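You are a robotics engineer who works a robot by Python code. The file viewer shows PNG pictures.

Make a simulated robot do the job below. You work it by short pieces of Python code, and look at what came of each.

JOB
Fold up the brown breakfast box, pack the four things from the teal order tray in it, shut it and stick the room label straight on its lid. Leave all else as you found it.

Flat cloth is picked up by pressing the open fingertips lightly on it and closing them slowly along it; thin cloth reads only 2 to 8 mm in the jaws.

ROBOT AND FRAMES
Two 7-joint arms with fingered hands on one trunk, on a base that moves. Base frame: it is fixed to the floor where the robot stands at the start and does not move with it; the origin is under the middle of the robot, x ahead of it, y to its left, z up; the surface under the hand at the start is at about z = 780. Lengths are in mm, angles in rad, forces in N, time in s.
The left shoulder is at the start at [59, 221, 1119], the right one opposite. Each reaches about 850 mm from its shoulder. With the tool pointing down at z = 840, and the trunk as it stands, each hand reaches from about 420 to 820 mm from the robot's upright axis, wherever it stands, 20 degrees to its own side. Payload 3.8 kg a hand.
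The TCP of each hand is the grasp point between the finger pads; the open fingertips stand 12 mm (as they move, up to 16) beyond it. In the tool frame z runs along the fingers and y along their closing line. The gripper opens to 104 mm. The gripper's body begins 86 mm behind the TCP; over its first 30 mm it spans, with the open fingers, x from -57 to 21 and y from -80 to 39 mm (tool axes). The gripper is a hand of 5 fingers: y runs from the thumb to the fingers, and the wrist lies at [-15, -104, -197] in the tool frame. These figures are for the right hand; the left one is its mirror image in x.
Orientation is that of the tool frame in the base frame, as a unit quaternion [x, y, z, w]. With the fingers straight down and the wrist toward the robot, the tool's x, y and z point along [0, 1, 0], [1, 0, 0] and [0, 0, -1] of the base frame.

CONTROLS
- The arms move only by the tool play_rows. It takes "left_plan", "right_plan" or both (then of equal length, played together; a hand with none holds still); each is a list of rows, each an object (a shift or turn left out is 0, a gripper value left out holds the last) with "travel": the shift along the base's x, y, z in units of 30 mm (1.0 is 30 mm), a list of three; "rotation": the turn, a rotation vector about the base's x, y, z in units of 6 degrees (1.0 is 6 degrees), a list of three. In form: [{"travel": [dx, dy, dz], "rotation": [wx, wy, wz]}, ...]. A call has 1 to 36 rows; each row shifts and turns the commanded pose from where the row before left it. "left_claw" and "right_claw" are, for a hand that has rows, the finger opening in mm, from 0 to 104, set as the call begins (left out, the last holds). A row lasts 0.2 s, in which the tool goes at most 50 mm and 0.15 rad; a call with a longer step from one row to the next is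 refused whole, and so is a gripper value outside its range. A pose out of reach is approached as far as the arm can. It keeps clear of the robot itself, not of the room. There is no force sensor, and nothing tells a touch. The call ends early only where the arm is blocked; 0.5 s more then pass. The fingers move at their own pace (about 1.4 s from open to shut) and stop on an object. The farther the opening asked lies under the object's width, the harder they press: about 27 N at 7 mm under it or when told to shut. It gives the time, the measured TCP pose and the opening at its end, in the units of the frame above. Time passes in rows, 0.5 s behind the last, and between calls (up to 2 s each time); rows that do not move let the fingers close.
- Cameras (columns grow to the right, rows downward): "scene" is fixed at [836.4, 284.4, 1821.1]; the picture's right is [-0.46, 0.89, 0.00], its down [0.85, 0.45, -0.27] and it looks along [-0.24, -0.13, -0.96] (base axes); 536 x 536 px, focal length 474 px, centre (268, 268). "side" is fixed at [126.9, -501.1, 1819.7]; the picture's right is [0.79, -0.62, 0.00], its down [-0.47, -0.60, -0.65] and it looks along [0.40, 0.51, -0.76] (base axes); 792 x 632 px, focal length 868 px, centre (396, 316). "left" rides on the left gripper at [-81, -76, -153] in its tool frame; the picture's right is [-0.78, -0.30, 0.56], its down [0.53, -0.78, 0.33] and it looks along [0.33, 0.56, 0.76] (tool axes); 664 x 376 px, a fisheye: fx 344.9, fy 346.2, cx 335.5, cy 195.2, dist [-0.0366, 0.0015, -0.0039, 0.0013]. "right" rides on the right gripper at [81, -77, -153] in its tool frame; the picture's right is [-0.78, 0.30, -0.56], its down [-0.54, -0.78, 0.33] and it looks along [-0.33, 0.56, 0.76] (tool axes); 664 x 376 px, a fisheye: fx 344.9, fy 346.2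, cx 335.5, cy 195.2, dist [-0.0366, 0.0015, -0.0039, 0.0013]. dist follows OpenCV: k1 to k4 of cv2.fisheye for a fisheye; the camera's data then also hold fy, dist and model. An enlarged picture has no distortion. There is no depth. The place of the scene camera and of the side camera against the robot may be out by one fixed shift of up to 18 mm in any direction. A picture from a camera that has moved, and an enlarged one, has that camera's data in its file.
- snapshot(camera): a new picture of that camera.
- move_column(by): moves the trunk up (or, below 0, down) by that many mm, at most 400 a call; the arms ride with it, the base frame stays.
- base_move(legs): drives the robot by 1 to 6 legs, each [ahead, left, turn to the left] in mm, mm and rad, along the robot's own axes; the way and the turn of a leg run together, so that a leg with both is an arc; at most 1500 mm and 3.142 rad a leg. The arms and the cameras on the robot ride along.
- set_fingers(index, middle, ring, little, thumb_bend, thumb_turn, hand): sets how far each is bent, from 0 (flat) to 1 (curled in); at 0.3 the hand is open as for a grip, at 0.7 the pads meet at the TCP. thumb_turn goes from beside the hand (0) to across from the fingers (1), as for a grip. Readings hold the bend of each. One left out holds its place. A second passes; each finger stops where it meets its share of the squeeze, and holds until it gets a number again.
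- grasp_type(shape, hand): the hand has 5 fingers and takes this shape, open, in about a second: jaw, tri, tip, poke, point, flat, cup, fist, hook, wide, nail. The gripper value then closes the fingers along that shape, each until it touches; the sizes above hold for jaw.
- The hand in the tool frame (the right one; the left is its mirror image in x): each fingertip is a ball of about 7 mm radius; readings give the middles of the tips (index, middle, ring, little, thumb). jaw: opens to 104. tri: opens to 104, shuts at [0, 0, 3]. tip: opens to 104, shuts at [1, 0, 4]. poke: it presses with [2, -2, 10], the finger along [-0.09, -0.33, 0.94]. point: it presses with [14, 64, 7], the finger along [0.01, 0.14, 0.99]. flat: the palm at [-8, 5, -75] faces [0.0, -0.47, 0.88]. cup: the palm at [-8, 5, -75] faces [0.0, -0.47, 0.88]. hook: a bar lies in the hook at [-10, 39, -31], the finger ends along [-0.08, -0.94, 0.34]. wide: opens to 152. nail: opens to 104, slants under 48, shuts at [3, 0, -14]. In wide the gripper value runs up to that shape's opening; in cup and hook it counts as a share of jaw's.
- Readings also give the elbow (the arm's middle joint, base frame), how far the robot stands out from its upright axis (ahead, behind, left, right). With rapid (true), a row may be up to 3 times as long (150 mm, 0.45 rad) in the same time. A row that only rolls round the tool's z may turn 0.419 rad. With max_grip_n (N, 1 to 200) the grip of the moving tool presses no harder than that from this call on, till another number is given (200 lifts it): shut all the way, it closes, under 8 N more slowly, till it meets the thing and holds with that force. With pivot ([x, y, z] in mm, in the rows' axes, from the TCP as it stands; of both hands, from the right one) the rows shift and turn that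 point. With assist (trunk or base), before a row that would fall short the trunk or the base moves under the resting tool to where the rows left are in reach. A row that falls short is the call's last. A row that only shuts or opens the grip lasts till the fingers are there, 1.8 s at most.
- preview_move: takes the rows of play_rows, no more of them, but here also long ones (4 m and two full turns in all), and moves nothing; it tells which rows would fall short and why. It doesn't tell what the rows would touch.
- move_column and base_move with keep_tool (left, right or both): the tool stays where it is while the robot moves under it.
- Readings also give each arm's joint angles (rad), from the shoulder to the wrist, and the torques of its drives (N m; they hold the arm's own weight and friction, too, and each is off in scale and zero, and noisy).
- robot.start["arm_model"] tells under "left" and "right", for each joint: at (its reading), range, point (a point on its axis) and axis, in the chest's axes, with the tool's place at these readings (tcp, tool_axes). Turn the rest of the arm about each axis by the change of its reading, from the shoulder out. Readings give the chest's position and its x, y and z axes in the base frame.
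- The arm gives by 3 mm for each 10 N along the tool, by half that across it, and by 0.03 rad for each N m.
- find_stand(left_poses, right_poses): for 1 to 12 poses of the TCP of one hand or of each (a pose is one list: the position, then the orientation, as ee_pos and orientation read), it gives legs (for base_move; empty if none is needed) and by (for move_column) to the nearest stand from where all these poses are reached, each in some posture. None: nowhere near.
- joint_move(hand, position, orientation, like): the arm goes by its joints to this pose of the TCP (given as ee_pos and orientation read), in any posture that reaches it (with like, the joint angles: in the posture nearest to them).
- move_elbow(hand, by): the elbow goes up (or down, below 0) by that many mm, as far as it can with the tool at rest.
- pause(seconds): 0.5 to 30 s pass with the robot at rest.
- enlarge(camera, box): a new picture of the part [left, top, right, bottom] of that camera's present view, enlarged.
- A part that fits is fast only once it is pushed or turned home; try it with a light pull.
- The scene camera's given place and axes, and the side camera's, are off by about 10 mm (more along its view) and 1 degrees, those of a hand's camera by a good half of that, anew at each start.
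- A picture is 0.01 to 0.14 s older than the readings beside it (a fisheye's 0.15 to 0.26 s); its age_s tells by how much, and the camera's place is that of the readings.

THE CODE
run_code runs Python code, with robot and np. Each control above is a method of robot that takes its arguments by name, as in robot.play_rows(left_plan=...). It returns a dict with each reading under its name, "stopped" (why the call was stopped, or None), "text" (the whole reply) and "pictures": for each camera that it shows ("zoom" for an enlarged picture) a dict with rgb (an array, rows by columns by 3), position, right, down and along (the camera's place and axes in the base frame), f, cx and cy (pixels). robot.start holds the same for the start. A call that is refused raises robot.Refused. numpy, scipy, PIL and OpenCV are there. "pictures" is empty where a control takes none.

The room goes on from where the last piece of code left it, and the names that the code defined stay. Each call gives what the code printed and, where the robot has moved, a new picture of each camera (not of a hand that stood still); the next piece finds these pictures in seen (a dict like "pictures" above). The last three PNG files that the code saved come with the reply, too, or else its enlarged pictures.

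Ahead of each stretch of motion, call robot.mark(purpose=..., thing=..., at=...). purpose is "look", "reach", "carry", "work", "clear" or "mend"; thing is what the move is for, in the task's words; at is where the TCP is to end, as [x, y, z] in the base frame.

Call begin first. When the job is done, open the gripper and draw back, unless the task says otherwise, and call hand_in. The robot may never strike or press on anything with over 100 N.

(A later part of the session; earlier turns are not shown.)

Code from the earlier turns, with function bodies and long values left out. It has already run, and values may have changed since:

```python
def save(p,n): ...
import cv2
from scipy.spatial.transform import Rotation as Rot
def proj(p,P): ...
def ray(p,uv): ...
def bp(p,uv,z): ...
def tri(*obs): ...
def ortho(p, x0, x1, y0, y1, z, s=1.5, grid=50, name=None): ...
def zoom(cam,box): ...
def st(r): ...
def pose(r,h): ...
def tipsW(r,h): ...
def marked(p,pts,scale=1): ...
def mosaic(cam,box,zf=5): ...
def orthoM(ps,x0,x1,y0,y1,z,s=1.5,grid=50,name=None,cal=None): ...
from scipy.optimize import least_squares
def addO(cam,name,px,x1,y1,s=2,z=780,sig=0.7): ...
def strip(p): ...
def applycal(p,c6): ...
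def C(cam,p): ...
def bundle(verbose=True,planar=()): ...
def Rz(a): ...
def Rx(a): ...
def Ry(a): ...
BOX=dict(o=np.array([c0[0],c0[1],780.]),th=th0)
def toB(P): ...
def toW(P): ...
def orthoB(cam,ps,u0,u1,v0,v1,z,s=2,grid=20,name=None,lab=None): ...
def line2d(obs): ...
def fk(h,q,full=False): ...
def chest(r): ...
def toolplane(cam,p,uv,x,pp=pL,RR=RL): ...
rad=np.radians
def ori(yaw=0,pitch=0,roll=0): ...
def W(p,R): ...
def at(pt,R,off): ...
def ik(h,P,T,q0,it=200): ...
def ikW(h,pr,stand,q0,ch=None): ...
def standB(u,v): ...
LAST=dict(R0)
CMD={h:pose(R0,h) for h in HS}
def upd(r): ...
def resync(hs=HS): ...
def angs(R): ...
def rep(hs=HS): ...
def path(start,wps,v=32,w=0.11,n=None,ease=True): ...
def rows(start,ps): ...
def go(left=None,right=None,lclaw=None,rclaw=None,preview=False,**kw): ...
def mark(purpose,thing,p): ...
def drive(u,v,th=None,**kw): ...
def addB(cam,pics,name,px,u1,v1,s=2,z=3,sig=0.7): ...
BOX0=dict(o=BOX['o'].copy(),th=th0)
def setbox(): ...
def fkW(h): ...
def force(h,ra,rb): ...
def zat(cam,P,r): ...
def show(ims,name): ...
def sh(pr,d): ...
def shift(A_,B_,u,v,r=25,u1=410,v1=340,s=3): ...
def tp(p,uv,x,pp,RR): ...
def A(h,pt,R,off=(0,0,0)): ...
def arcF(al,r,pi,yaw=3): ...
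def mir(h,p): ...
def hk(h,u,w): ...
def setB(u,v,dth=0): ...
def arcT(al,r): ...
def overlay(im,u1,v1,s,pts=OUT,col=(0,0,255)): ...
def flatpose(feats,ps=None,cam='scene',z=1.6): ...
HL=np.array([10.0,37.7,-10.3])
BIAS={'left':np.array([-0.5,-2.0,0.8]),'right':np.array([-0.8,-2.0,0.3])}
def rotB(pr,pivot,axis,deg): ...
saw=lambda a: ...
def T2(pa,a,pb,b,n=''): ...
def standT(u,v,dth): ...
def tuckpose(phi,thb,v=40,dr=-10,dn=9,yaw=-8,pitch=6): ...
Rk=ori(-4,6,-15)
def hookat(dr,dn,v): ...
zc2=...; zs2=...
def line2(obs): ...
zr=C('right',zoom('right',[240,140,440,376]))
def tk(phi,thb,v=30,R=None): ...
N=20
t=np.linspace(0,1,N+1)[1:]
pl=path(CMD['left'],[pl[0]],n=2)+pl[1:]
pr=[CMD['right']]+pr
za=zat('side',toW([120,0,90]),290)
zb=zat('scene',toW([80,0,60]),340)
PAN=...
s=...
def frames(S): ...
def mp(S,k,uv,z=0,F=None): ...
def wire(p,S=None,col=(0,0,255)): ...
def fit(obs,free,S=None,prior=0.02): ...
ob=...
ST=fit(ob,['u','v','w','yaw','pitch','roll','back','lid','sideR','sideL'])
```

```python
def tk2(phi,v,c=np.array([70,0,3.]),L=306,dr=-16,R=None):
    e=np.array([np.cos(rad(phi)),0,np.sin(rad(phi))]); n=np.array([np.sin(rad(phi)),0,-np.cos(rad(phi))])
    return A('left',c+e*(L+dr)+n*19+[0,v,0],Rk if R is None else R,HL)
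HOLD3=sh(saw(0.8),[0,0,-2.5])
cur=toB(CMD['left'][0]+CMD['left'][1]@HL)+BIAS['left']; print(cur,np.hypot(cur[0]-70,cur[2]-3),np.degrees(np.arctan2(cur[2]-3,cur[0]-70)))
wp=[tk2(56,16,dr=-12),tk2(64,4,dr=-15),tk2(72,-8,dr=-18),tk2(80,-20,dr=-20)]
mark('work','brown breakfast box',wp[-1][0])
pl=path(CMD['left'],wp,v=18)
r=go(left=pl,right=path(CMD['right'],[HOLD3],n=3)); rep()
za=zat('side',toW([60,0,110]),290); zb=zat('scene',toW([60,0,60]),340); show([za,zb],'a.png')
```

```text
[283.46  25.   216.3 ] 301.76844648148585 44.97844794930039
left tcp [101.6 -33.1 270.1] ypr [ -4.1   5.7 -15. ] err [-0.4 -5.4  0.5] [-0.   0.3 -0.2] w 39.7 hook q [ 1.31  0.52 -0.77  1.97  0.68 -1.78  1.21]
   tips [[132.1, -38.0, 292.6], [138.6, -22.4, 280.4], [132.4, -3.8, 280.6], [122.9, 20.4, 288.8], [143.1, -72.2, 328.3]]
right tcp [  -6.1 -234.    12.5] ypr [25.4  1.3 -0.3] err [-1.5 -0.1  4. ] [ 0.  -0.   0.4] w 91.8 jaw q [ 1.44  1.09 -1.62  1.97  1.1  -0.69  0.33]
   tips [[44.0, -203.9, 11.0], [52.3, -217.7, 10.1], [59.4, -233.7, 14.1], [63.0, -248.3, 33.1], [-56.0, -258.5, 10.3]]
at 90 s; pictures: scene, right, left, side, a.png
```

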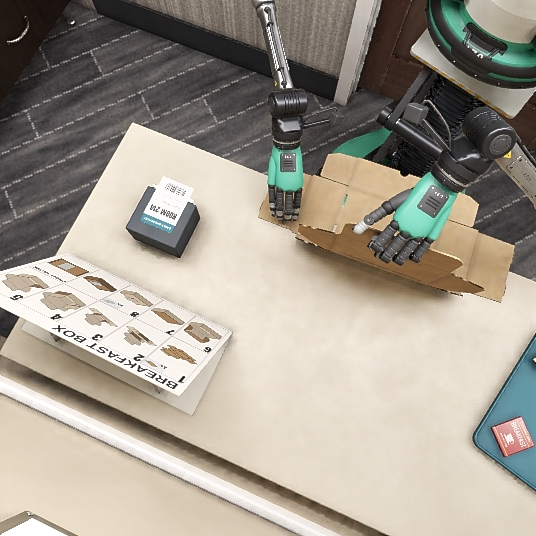

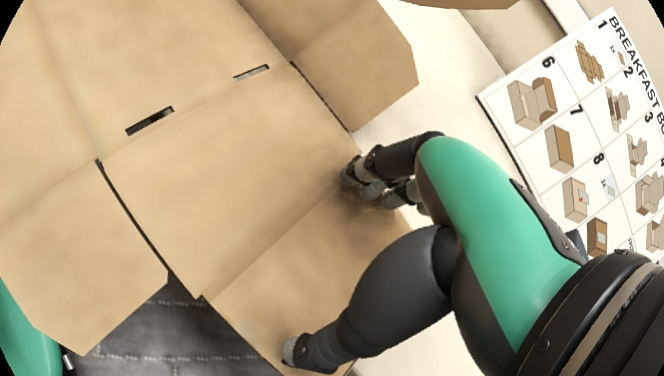

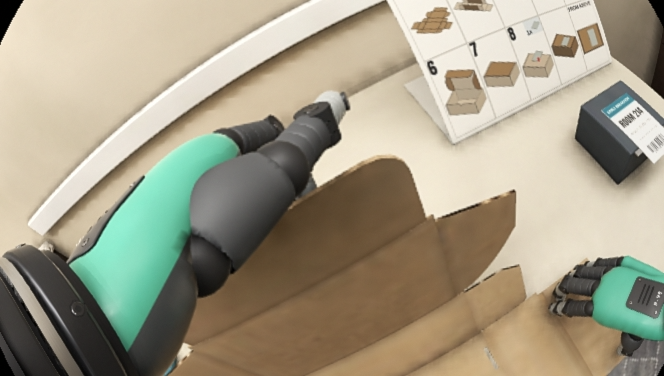

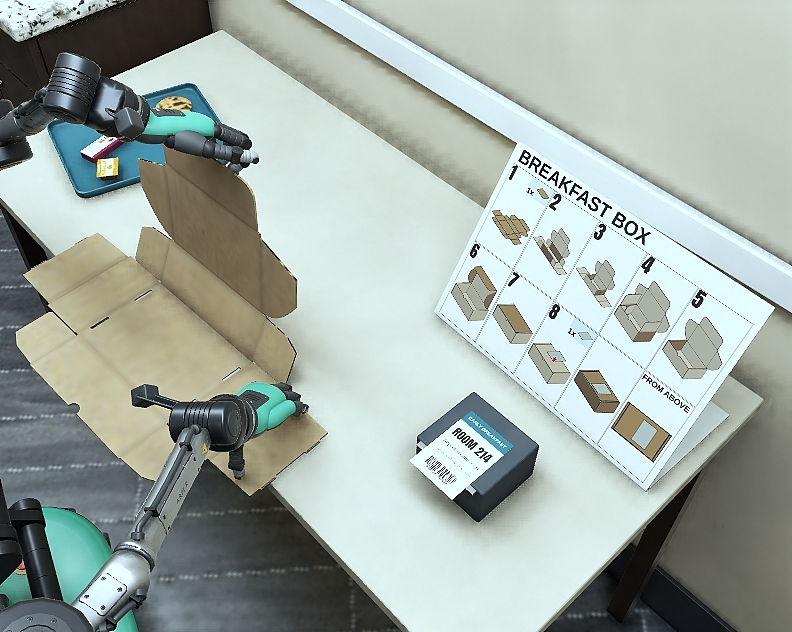

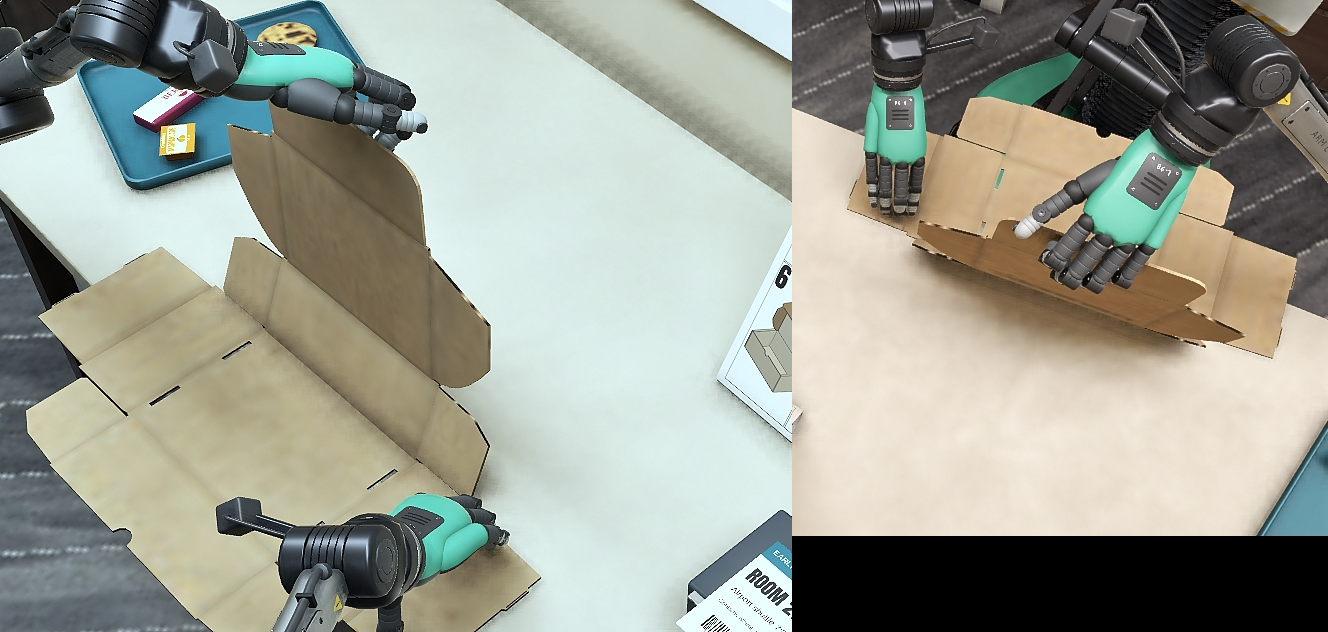

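```python
ob=[(za,(237,350),'bot',(40.8,112.5)),(za,(164,395),'bot',(-40.8,112.5)),(za,(382,480),'bot',(40.8,-112.5)),(za,(120,535),'front',(-156,0)),(za,(235,237),'ebL',(142,188)),(za,(490,446),'ebR',(142,-188)),(za,(228,125),'dustL',(278,182)),(za,(490,325),'dustR',(278,-182)),(za,(429,250),'lid',(311,-108)),(za,(162,247),'inL',(71,290.7)),(za,(39,316),'inL',(-71,290.7)),(za,(541,578),'inR',(71,-290.7)),(za,(27,409),'efL',(-142,188)),
 (zb,(208,179),'bot',(-40.8,-112.5)),(zb,(312,131),'front',(-156,0)),(zb,(128,223),'dustR',(278,-182)),(zb,(453,337),'dustL',(278,182)),(zb,(481,357),'inL',(71,290.7)),(zb,(505,257),'inL',(-71,290.7)),(zb,(55,208),'inR',(71,-290.7)),(zb,(414,346),'ebL',(142,188))]
ST.update(back=60,lid=25)
ST=fit(ob,['u','v','w','yaw','pitch','roll','back','lid','sideR','sideL'])
show([wire(za),wire(zb)],'a.png')
```

```text
{'u': -14.9, 'v': -0.2, 'w': 0.7, 'yaw': 3.7, 'pitch': -0.7, 'roll': 0.1, 'back': 63.4, 'lid': 21.6, 'sideR': -0.5, 'sideL': -0.4} err [0.8 0.2 0.2 2.7 0.7 1.6 0.8 0.6 0.5 1.5 1.6 0.2 1.1 1.4 0.4 0.9 1.2 1.  1.3 0.4 1.1]
at 90 s; pictures: a.png
```

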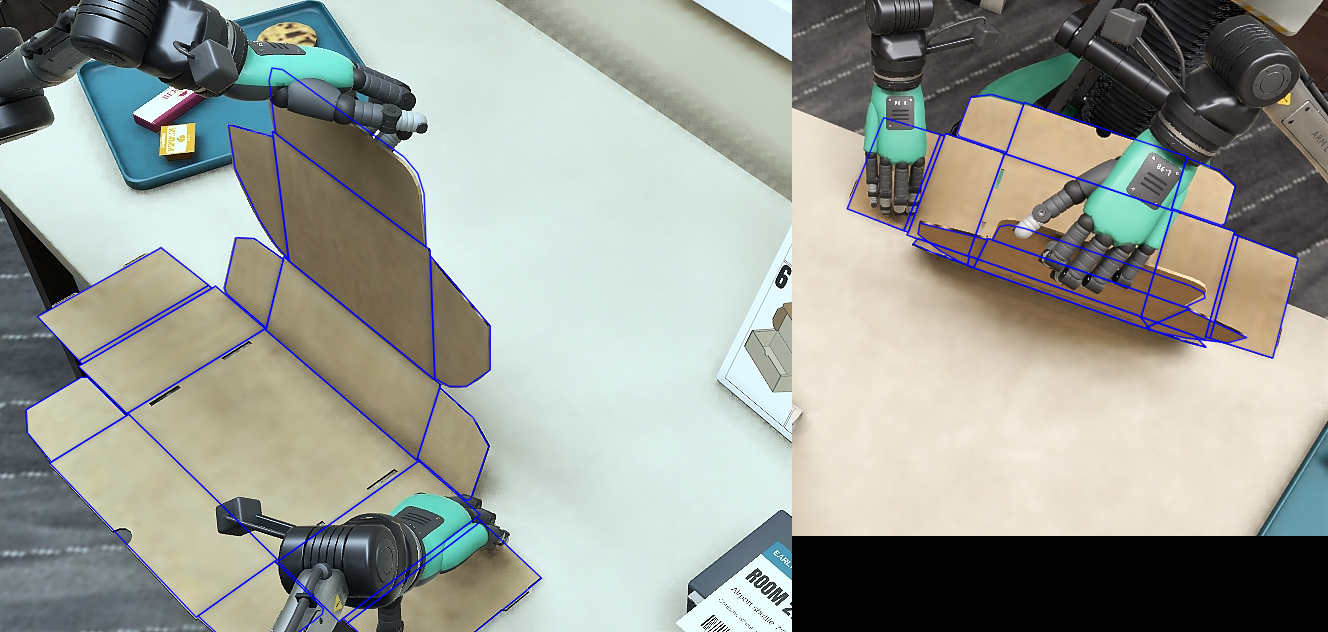

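```python
c_=np.array([62,0,2.])
wp=[tk2(70,-15,c_,dr=-14),tk2(60,-8,c_,dr=-10),tk2(50,0,c_,dr=-8)]
mark('mend','brown breakfast box',wp[-1][0])
r=go(left=path(CMD['left'],wp,v=28)); rep(['left'])
za=zat('side',toW([60,0,110]),290); zb=zat('scene',toW([60,0,60]),340); show([za,zb],'a.png')
```

```text
left tcp [233.3 -13.  206.5] ypr [ -4.1   5.7 -14.9] err [ 1.7 -5.3  0.1] [ 0.2  0.3 -0.2] w 39.7 hook q [ 1.29  0.52 -0.79  1.54  0.65 -1.41  0.97]
   tips [[263.9, -18.0, 229.0], [270.3, -2.4, 216.8], [264.1, 16.3, 217.1], [254.9, 39.0, 225.2], [274.8, -52.2, 264.6]]
at 95 s; pictures: scene, right, left, side, a.png
```

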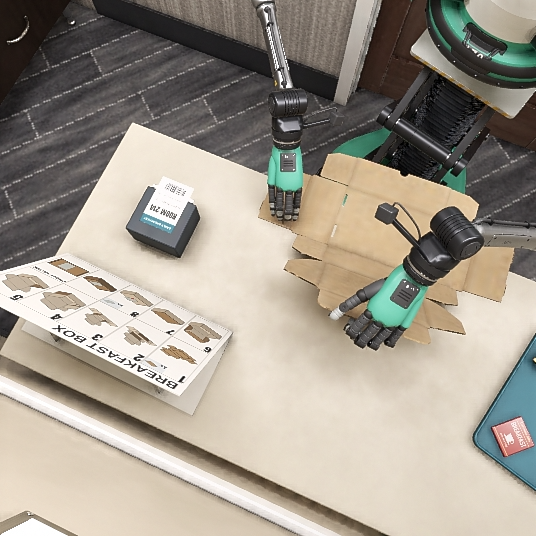

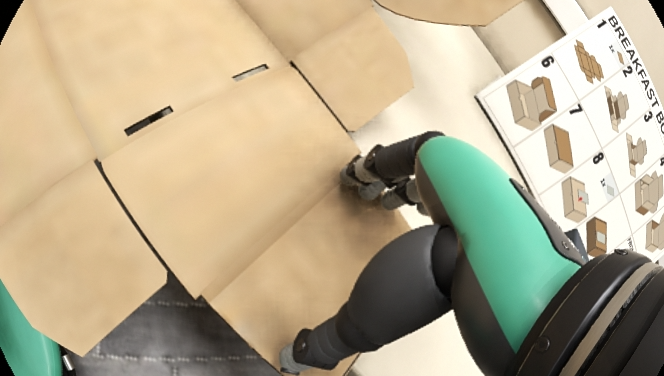

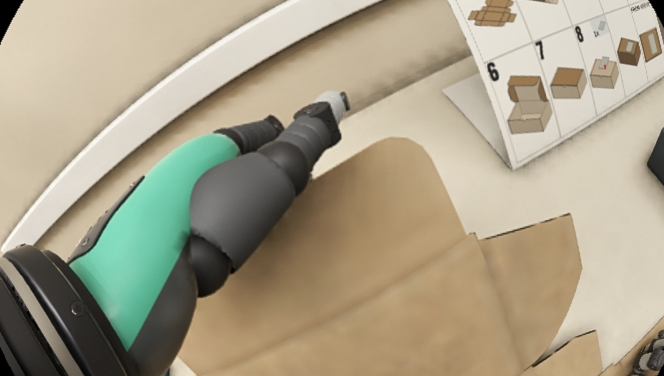

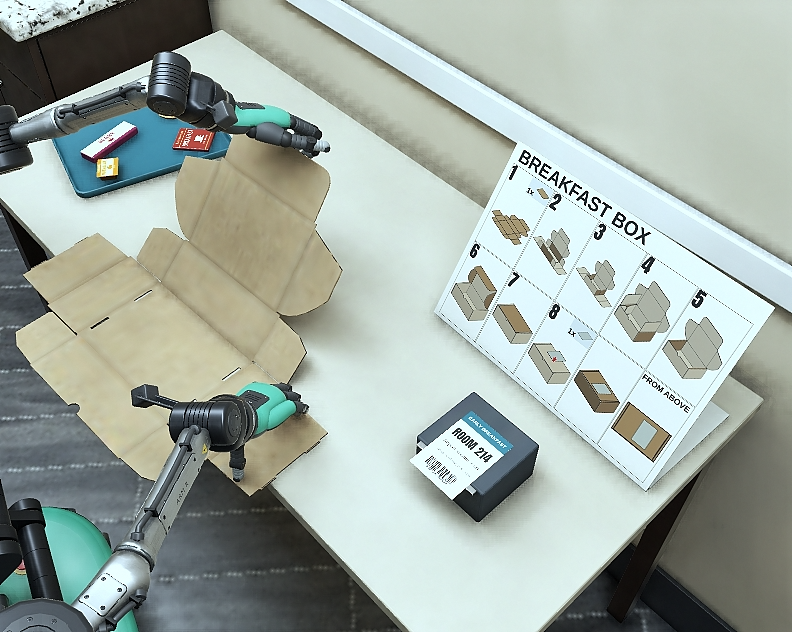

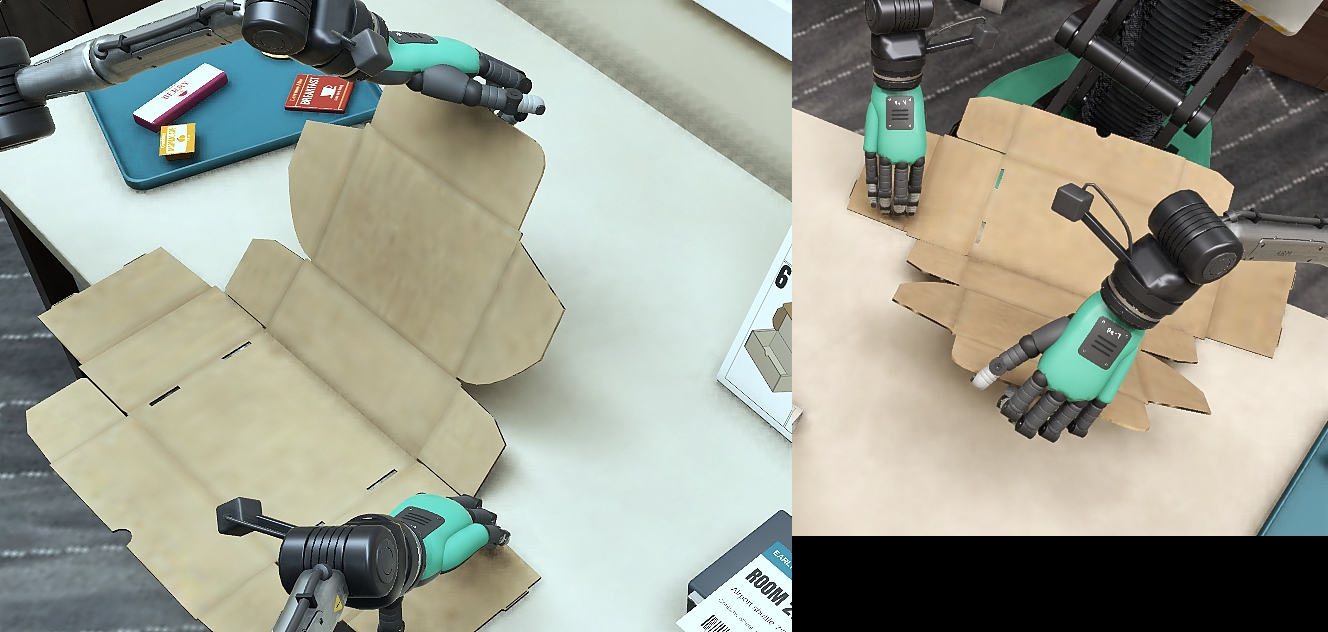

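```python
ob=[(za,(253,239),'ebL',(142,188)),(za,(506,446),'ebR',(142,-188)),(za,(304,121),'dustL',(278,182)),(za,(565,309),'dustR',(278,-182)),(za,(522,234),'lid',(311,-108)),(zb,(100,299),'dustR',(278,-182)),(zb,(419,413),'dustL',(278,182)),(zb,(406,362),'ebL',(142,188)),(zb,(115,259),'ebR',(142,-188))]
ST.update(back=45,lid=8)
ST=fit(ob,['back','lid'])
def inpanel(k,P,S=None):
    R,t=frames(S or ST)[k]; return ((np.atleast_2d(P)-t)@R).round(1)
print(inpanel('tuck',toB(tipsW(LAST,'left'))))
show([wire(za),wire(zb)],'a.png')
```

```text
{'back': 43.6, 'lid': 10.5} err [0.5 2.2 2.7 1.  1.2 0.8 1.3 0.6 0.8]
[[381.3 -35.5  -8.9]
 [375.9 -20.4 -22.2]
 [373.2  -1.4 -18. ]
 [375.   21.9  -7.1]
 [415.1 -70.4   5.3]]
at 95 s; pictures: a.png
```

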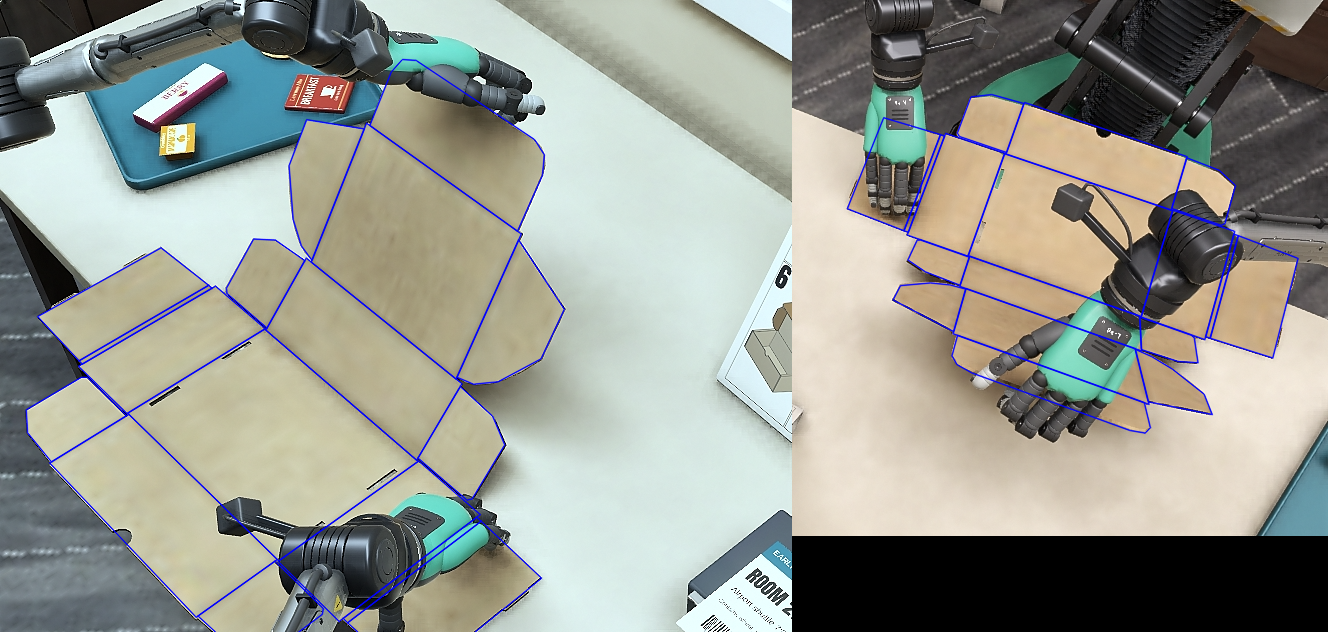

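```python
wp=[tk2(44,0,c_,dr=-6)]
r=go(left=path(CMD['left'],wp,v=16))
za=zat('side',toW([60,0,110]),290); zb=zat('scene',toW([60,0,60]),340); show([wire(za),wire(zb)],'a.png')
```

```text
at 96 s; pictures: scene, left, side, a.png
```

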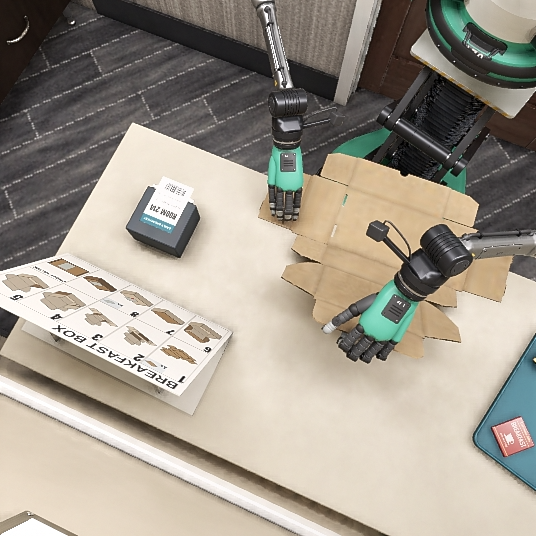

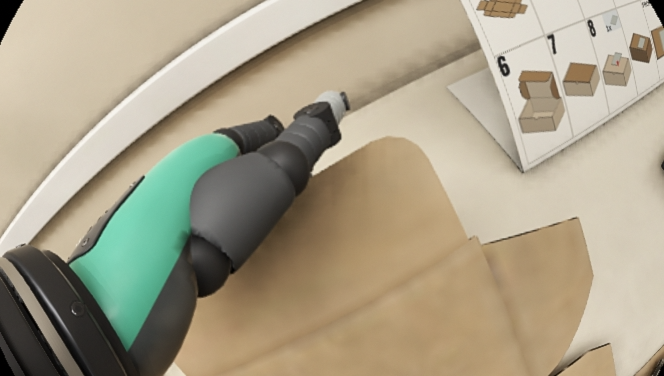

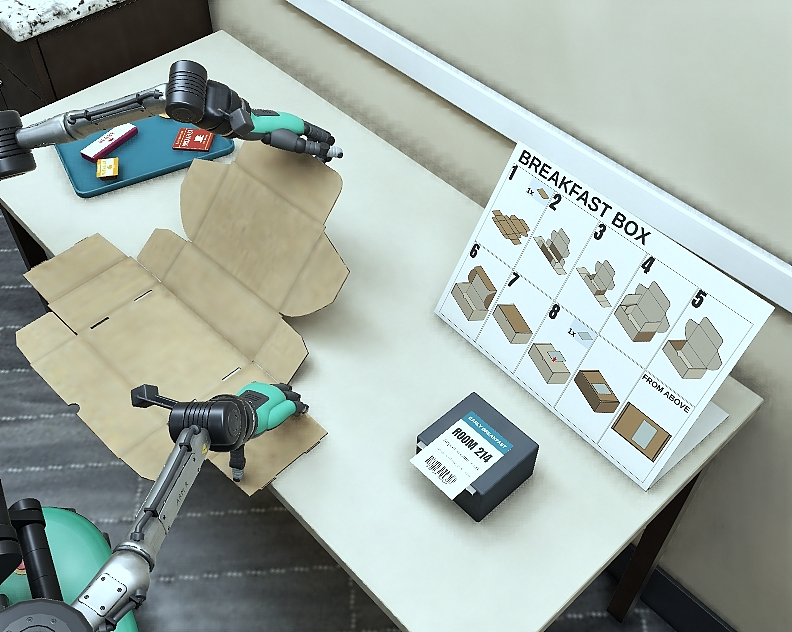

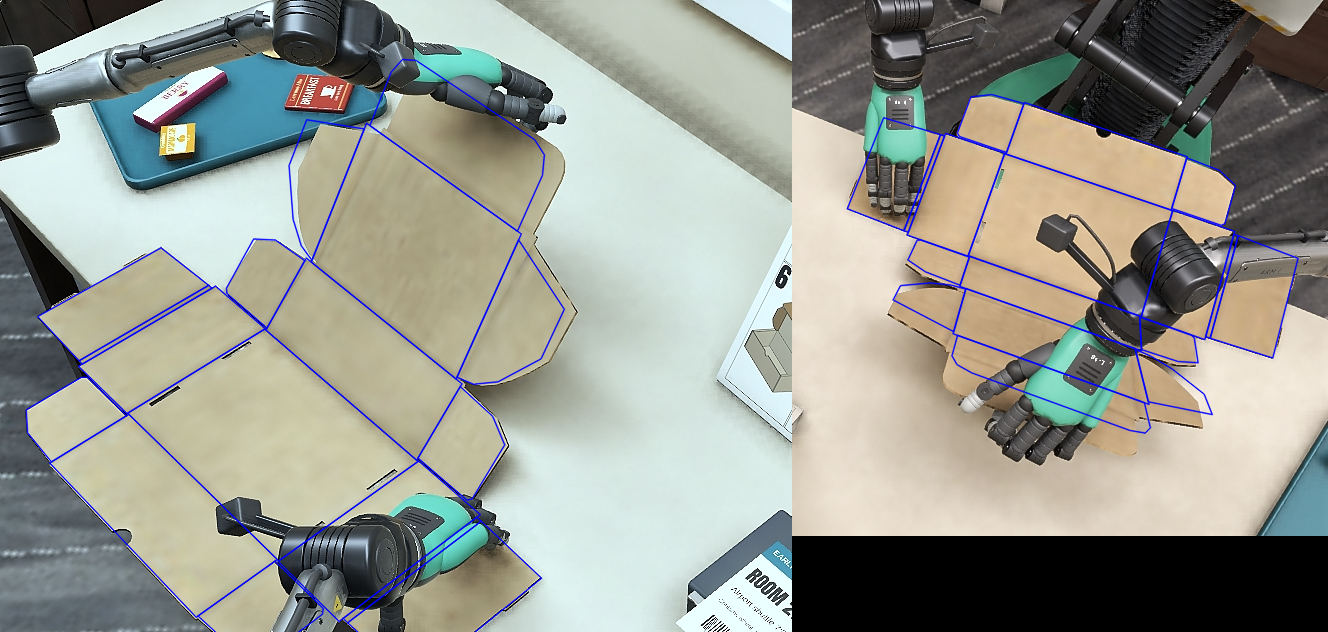

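```python
wp=[tk2(37,0,c_,L=309,dr=-6),tk2(30,0,c_,L=310,dr=-5)]
r=go(left=path(CMD['left'],wp,v=20))
za=zat('side',toW([60,0,110]),290); zb=zat('scene',toW([60,0,60]),340); show([za,zb],'a.png'); rep(['left'])
```

```text
left tcp [300.2 -12.6 126. ] ypr [ -4.    5.7 -15. ] err [ 1.  -4.8 -0.3] [-0.   0.3 -0. ] w 39.7 hook q [ 1.26  0.4  -0.82  1.17  0.6  -1.13  0.83]
   tips [[330.8, -17.4, 148.5], [337.1, -1.8, 136.3], [330.9, 16.9, 136.5], [321.7, 39.6, 144.5], [341.8, -51.5, 184.2]]
at 98 s; pictures: scene, left, side, a.png
```

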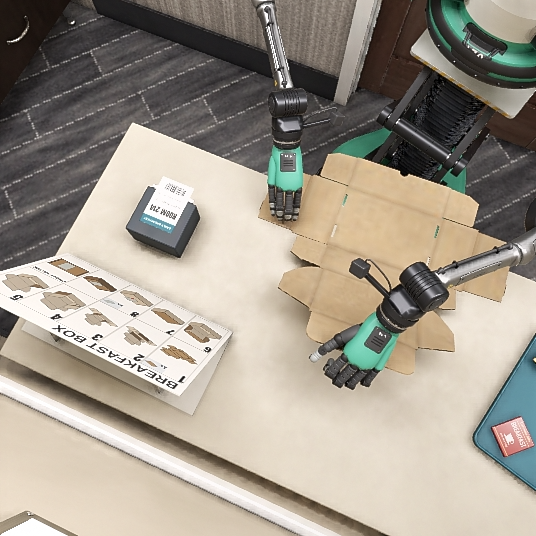

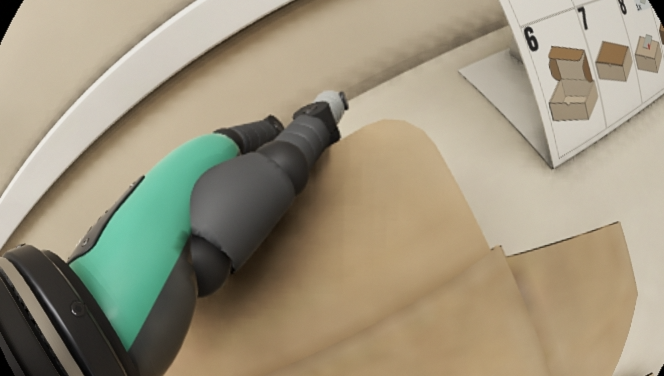

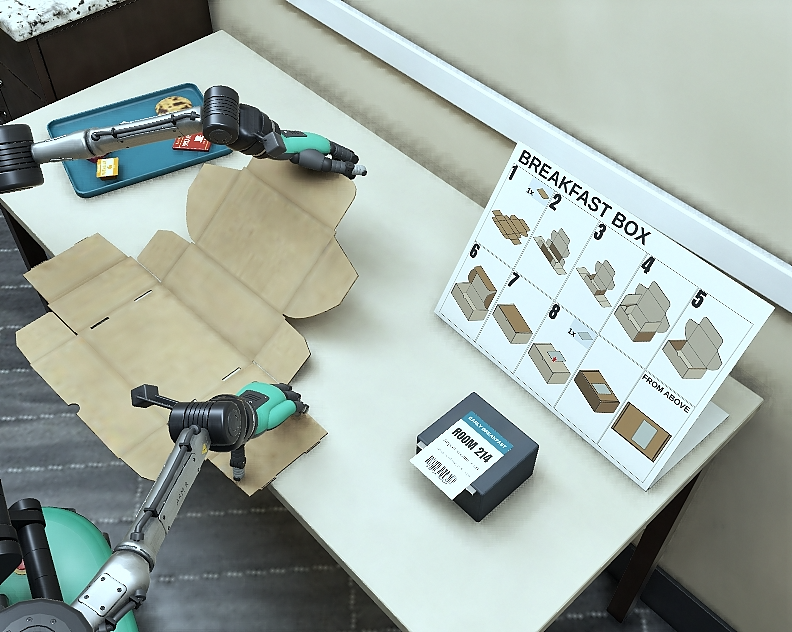

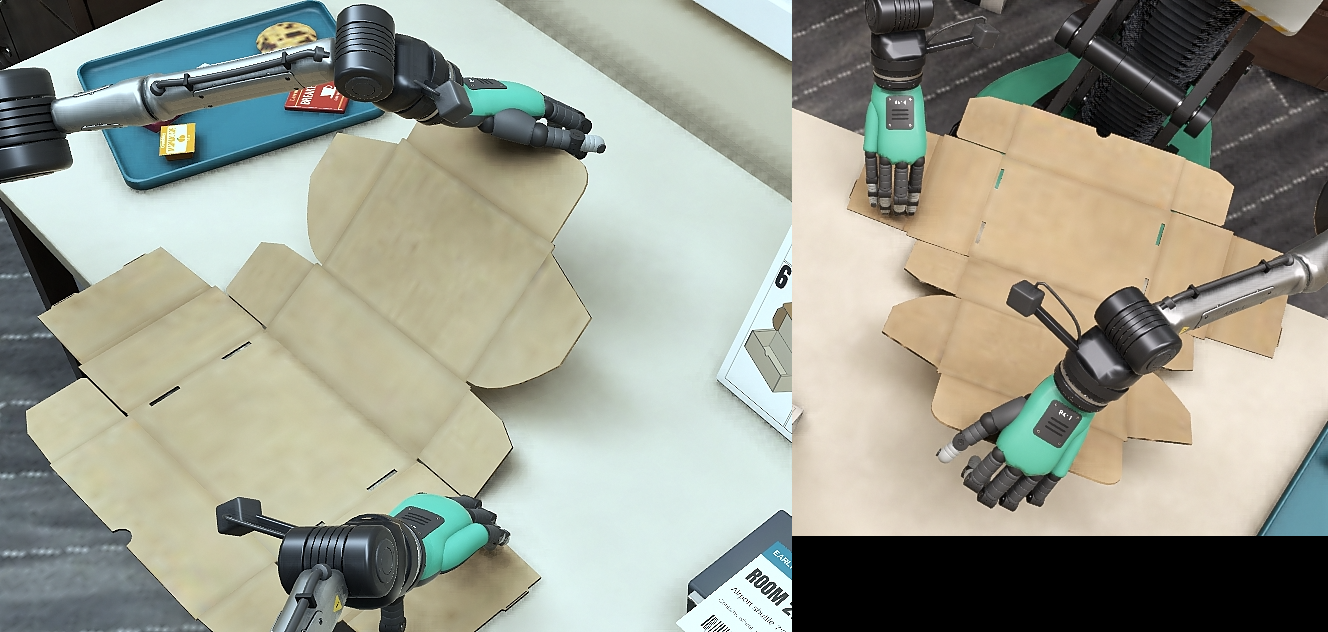

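```python
ob=[(za,(262,242),'ebL',(142,188)),(za,(513,447),'ebR',(142,-188)),(za,(337,133),'dustL',(278,182)),(za,(591,317),'dustR',(278,-182)),(za,(554,245),'lid',(311,-108)),(zb,(89,334),'dustR',(278,-182)),(zb,(401,444),'dustL',(278,182)),(zb,(402,370),'ebL',(142,188)),(zb,(112,269),'ebR',(142,-188)),(zb,(144,371),'lid',(311,-108))]
ST.update(back=35,lid=0)
ST=fit(ob,['back','lid'])
print(inpanel('tuck',toB(tipsW(LAST,'left'))))
zc=zat('side',toW([320,0,160]),70); zd_=zat('scene',toW([320,0,160]),90); show([wire(zc),wire(zd_)],'a.png')
```

```text
{'back': 31.3, 'lid': 8.8} err [0.6 1.  0.9 0.4 0.6 2.6 1.2 1.9 1.7 2.3]
[[378.2 -39.3 -42.1]
 [376.1 -24.2 -56.2]
 [372.3  -5.2 -52.8]
 [371.4  18.1 -41.8]
 [407.7 -74.1 -20.1]]
at 98 s; pictures: a.png
```

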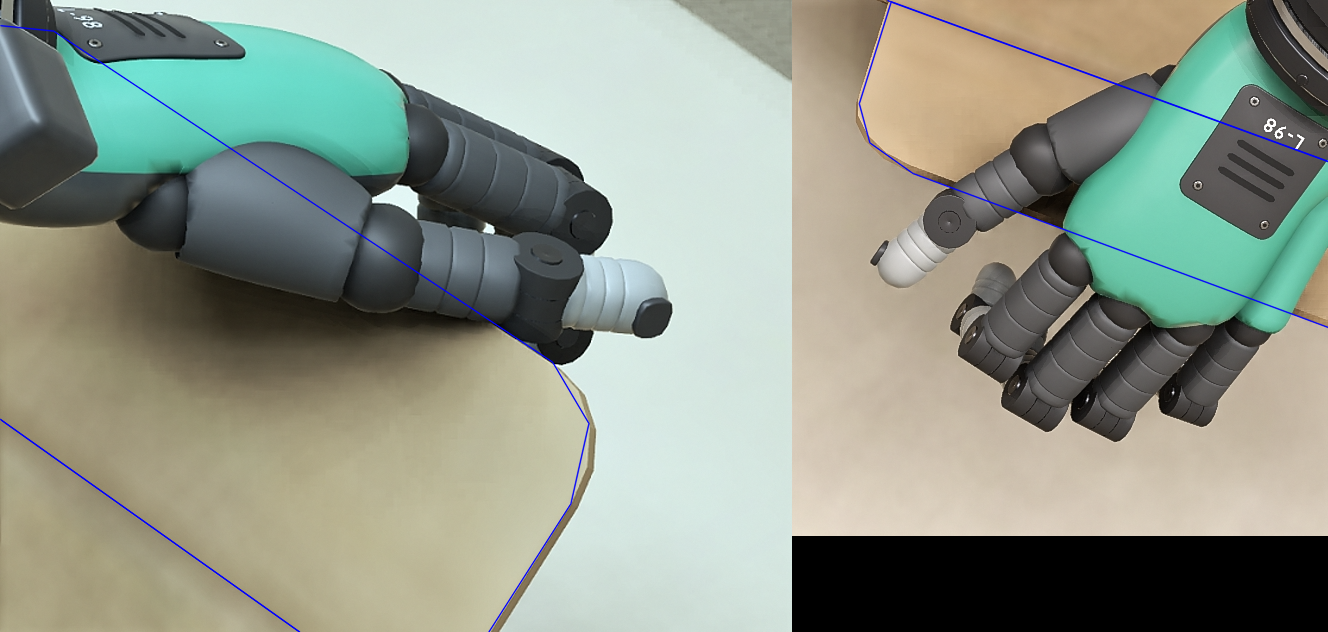

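```python
def rebase():
    global BIAS
    setB(ST['u'],ST['v'],ST['yaw']); ST.update(u=0,v=0,yaw=0)
rebase(); ST.update(w=0,pitch=0,roll=0,sideR=0,sideL=0)
BIAS={'left':np.array([0.3,-4.8,0.2]),'right':np.array([-1.0,-1.0,0.5])}
HLs=np.array(LAST['left_fingertips'])
Rk=Rz(BOX['th']).T@CMD['left'][1]; print(angs(CMD['left'][1]))
Rk=ori(-4,6,-15)
def hookS(back,lid,v,d,gap=0,R=None):
    R=Rk if R is None else R
    S=dict(ST,back=back,lid=lid); Rp,t=frames(S)['tuck']; nrm=Rp[:,2]
    rel=(HLs[:4]-HL)@R.T; off=(rel@nrm).max()+8.3+gap
    return A('left',Rp@np.array([388.5-d,v,-off])+t,R,HL)
TH90=np.array([0.3,-52,3.0])
hv=A('right',[-32,-268,24],ori(34,0),TH90); HOLD4=A('right',[-32,-268,3.5],ori(34,-1),TH90)
mark('mend','brown breakfast box',HOLD4[0])
pr=path(CMD['right'],[sh(CMD['right'],[0,0,14]),hv],n=7)+path(hv,[HOLD4],v=7)
pl=path(CMD['left'],[hookS(34,10,-55,14,gap=8)],n=10)
r=go(left=pl,right=pr,rclaw=90); rep()
```

```text
[ -7.7   6.  -15. ]
left tcp [285.8 -65.7 160.8] ypr [ -4.4   6.  -15. ] err [ 0.3 -4.8 -0.1] [ 0.  -0.  -0.4] w 39.7 hook q [ 1.31  0.36 -0.86  1.26  0.53 -1.27  1.  ]
   tips [[316.3, -70.7, 183.5], [322.8, -55.1, 171.3], [316.7, -36.4, 171.5], [307.5, -13.7, 179.4], [326.0, -105.2, 217.4]]
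right tcp [  13.3 -239.1   14.1] ypr [33.7  0.1 -0.3] err [ 1.  -0.9  9. ] [ 0.5 -1.1 -0.3] w 89.4 jaw q [ 1.5   1.01 -1.65  1.81  1.46 -0.69 -0.15]
   tips [[53.3, -205.1, 10.1], [61.8, -220.0, 10.9], [73.1, -233.2, 14.1], [80.3, -245.9, 30.8], [-30.8, -268.4, 11.1]]
at 101 s; pictures: scene, right, left, side
```

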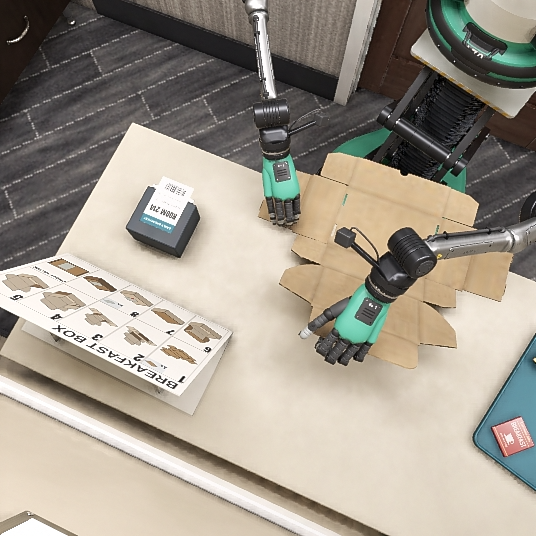

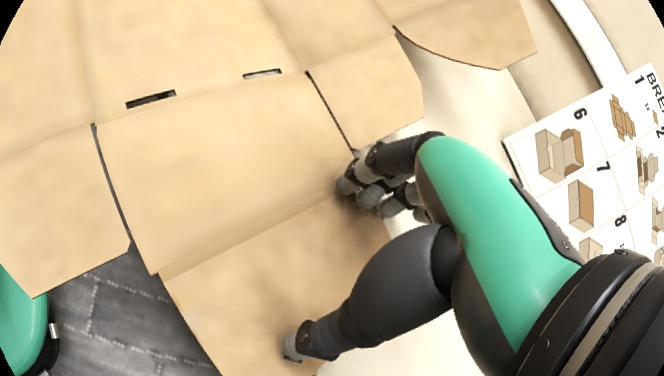

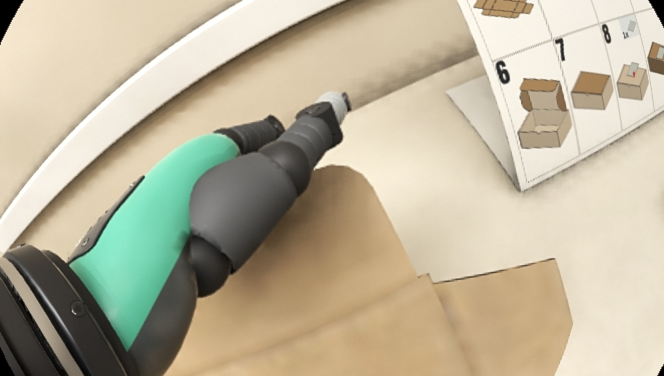

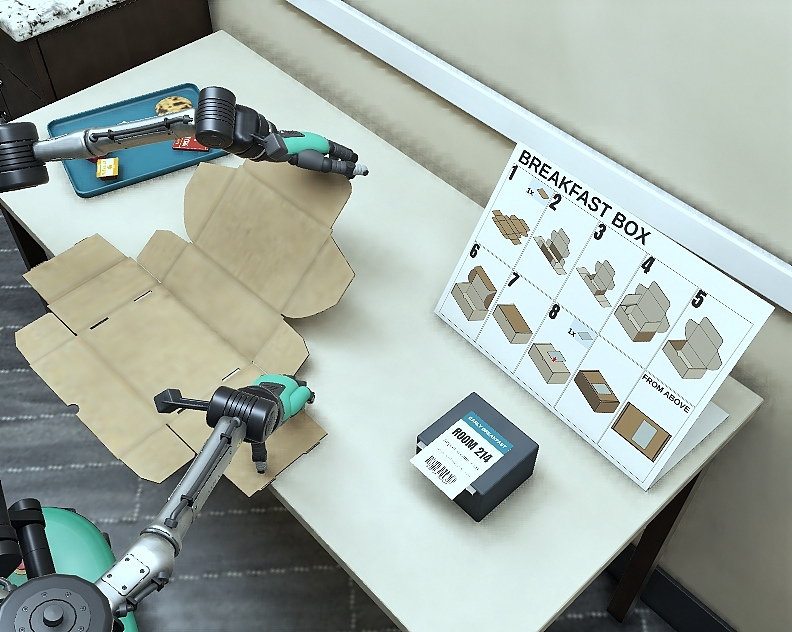

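```python
wp=[hookS(42,14,-58,14),hookS(53,18,-62,17),hookS(63,21.5,-66,20),hookS(74,22,-68,22),hookS(85,22.5,-68,22)]
mark('work','brown breakfast box',wp[-1][0])
pl=path(CMD['left'],wp,v=28)
r=go(left=pl,preview=True)
if 'every row' in r['text']:
    r=go(left=pl); rep()
    ST.update(back=85,lid=22.5)
    za=zat('side',toW([20,0,110]),290); zb=zat('scene',toW([20,0,60]),340); show([wire(za),wire(zb)],'a.png')
```

```text
every row is in reach
left fingertips at the last pose, as now bent (base frame): [[438.0, 271.0, 1077.0], [442.0, 287.0, 1066.0], [434.0, 305.0, 1066.0], [422.0, 326.0, 1074.0], [452.0, 237.0, 1112.0]]
left tcp [  5.  -78.1 275.6] ypr [ -4.4   6.  -15. ] err [-0.7 -4.1  0.6] [ 0.  -0.  -0.4] w 39.8 hook q [ 1.54  0.44 -1.03  2.15  0.79 -1.97  1.66]
   tips [[35.4, -83.0, 298.3], [42.0, -67.5, 286.1], [35.8, -48.8, 286.3], [26.7, -25.3, 295.9], [45.2, -117.6, 332.2]]
right tcp [  14.  -240.2   15. ] ypr [33.7  0.4 -0.3] err [ 1.7 -2.   9.9] [ 0.7 -1.3 -0.3] w 89.4 jaw q [ 1.5   1.01 -1.64  1.81  1.46 -0.68 -0.14]
   tips [[54.1, -206.2, 11.2], [65.0, -219.6, 11.9], [73.9, -234.3, 15.2], [81.0, -247.0, 31.9], [-30.0, -269.5, 11.7]]
at 105 s; pictures: scene, left, side, a.png
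```

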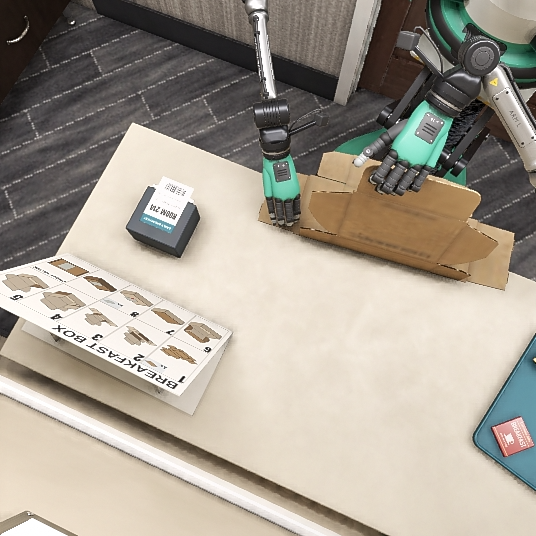

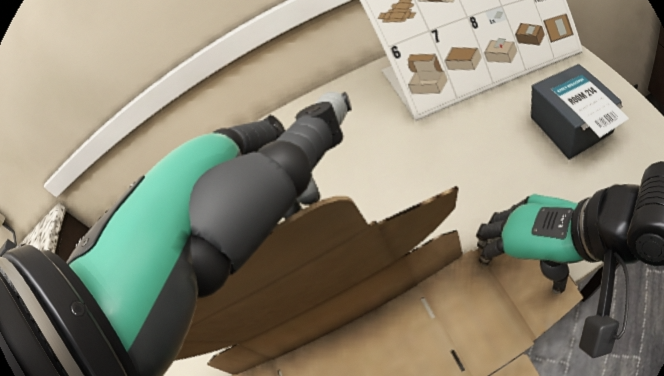

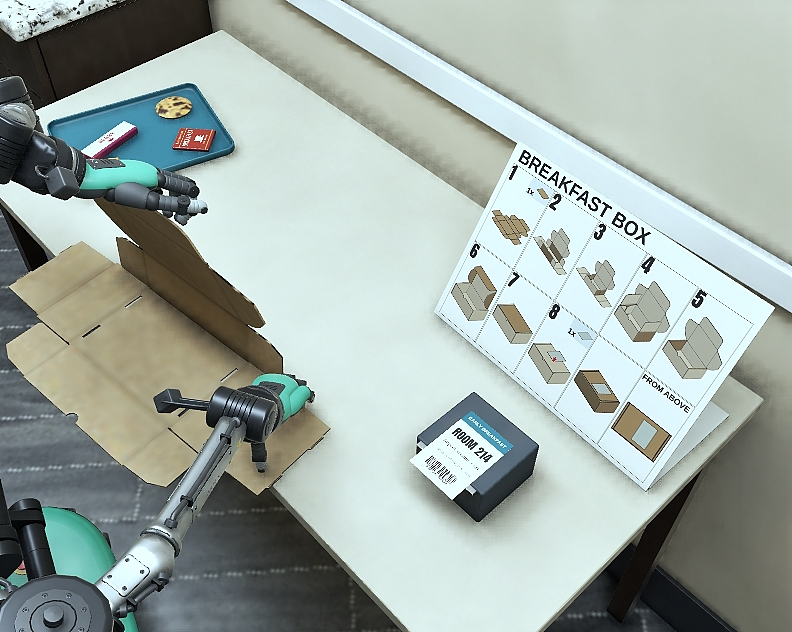

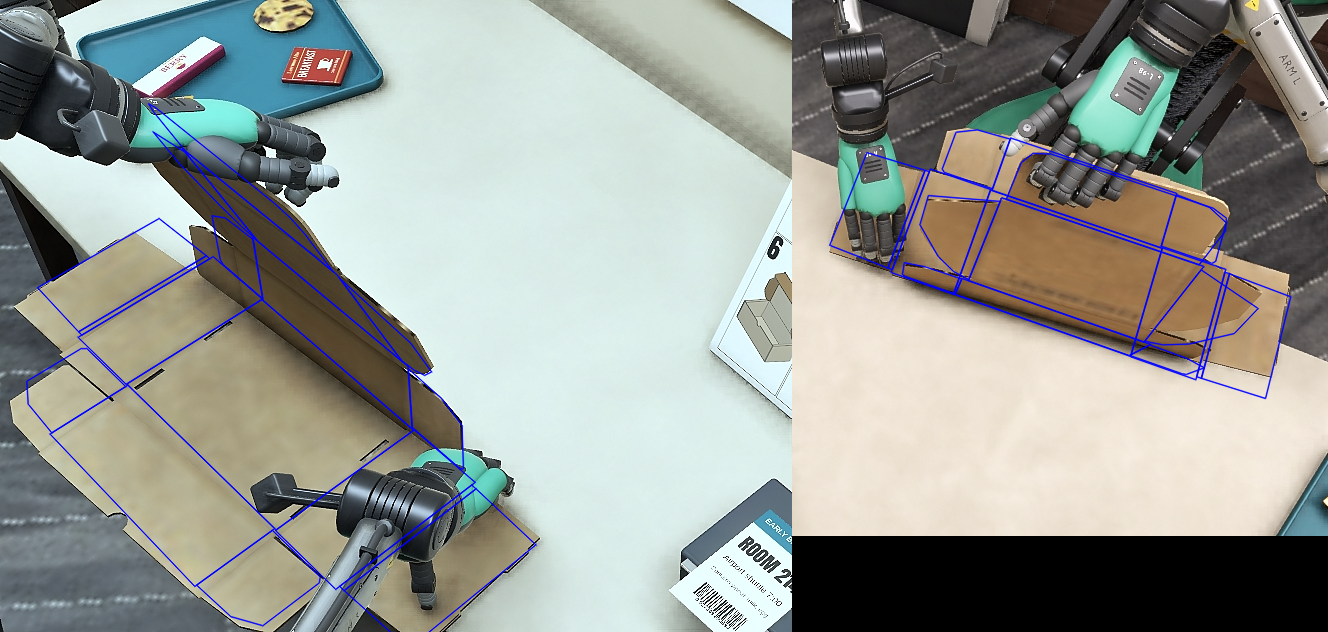

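```python
ob=[(za,(218,331),'bot',(40.8,112.5)),(za,(149,379),'bot',(-40.8,112.5)),(za,(374,450),'bot',(40.8,-112.5)),(za,(118,520),'front',(-156,0)),(za,(190,227),'ebL',(142,188)),(za,(463,425),'ebR',(142,-188)),(za,(14,304),'inL',(-71,290.7)),(za,(540,539),'inR',(71,-290.7)),(za,(10,403),'efL',(-142,188)),(za,(417,335),'dustR',(278,-182)),
 (zb,(478,377),'inL',(71,290.7)),(zb,(497,273),'inL',(-71,290.7)),(zb,(37,251),'inR',(71,-290.7)),(zb,(133,196),'dustR',(278,-182)),(zb,(467,293),'dustL',(278,182))]
ST=fit(ob,['u','v','yaw','back','lid']); print(inpanel('tuck',toB(tipsW(LAST,'left'))))
rebase()
def tedge(v): 
    a=(np.array([[-214.5,300,0],[-214.5,-300,0]])@Rz(BOX0['th']).T+BOX0['o']); a=toB(a); return np.interp(v,a[::-1,1],a[::-1,0])
print('table edge',tedge(250),tedge(0),tedge(-250),'yaw to table',np.degrees(BOX['th']-BOX0['th']))
Rk=ori(-6,6,-15)
wp=[hookS(72,19,-66,22),hookS(60,15,-64,20),hookS(50,12,-62,18,gap=6)]
mark('mend','brown breakfast box',wp[-1][0])
r=go(left=path(CMD['left'],wp,v=30))
ST.update(back=50,lid=12)
za=zat('side',toW([50,0,110]),290); zb=zat('scene',toW([50,0,60]),340); show([wire(za),wire(zb)],'a.png')
```

```text
{'u': -11.4, 'v': -3.5, 'yaw': 3.6, 'back': 85.3, 'lid': 18.5} err [0.9 1.  2.1 1.6 0.6 2.8 2.9 0.4 1.7 1.2 1.5 1.  1.7 4.3 2.7]
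[[ 379.2  -82.4  -10. ]
 [ 365.6  -67.3  -14.4]
 [ 367.   -48.2   -9.6]
 [ 378.1  -24.2   -4.5]
 [ 410.4 -117.4  -25.5]]
table edge 18.590535499486172 -9.964494986794605 -38.51952547307538 yaw to table 6.516092013294344
at 108 s; pictures: scene, left, side, a.png
```

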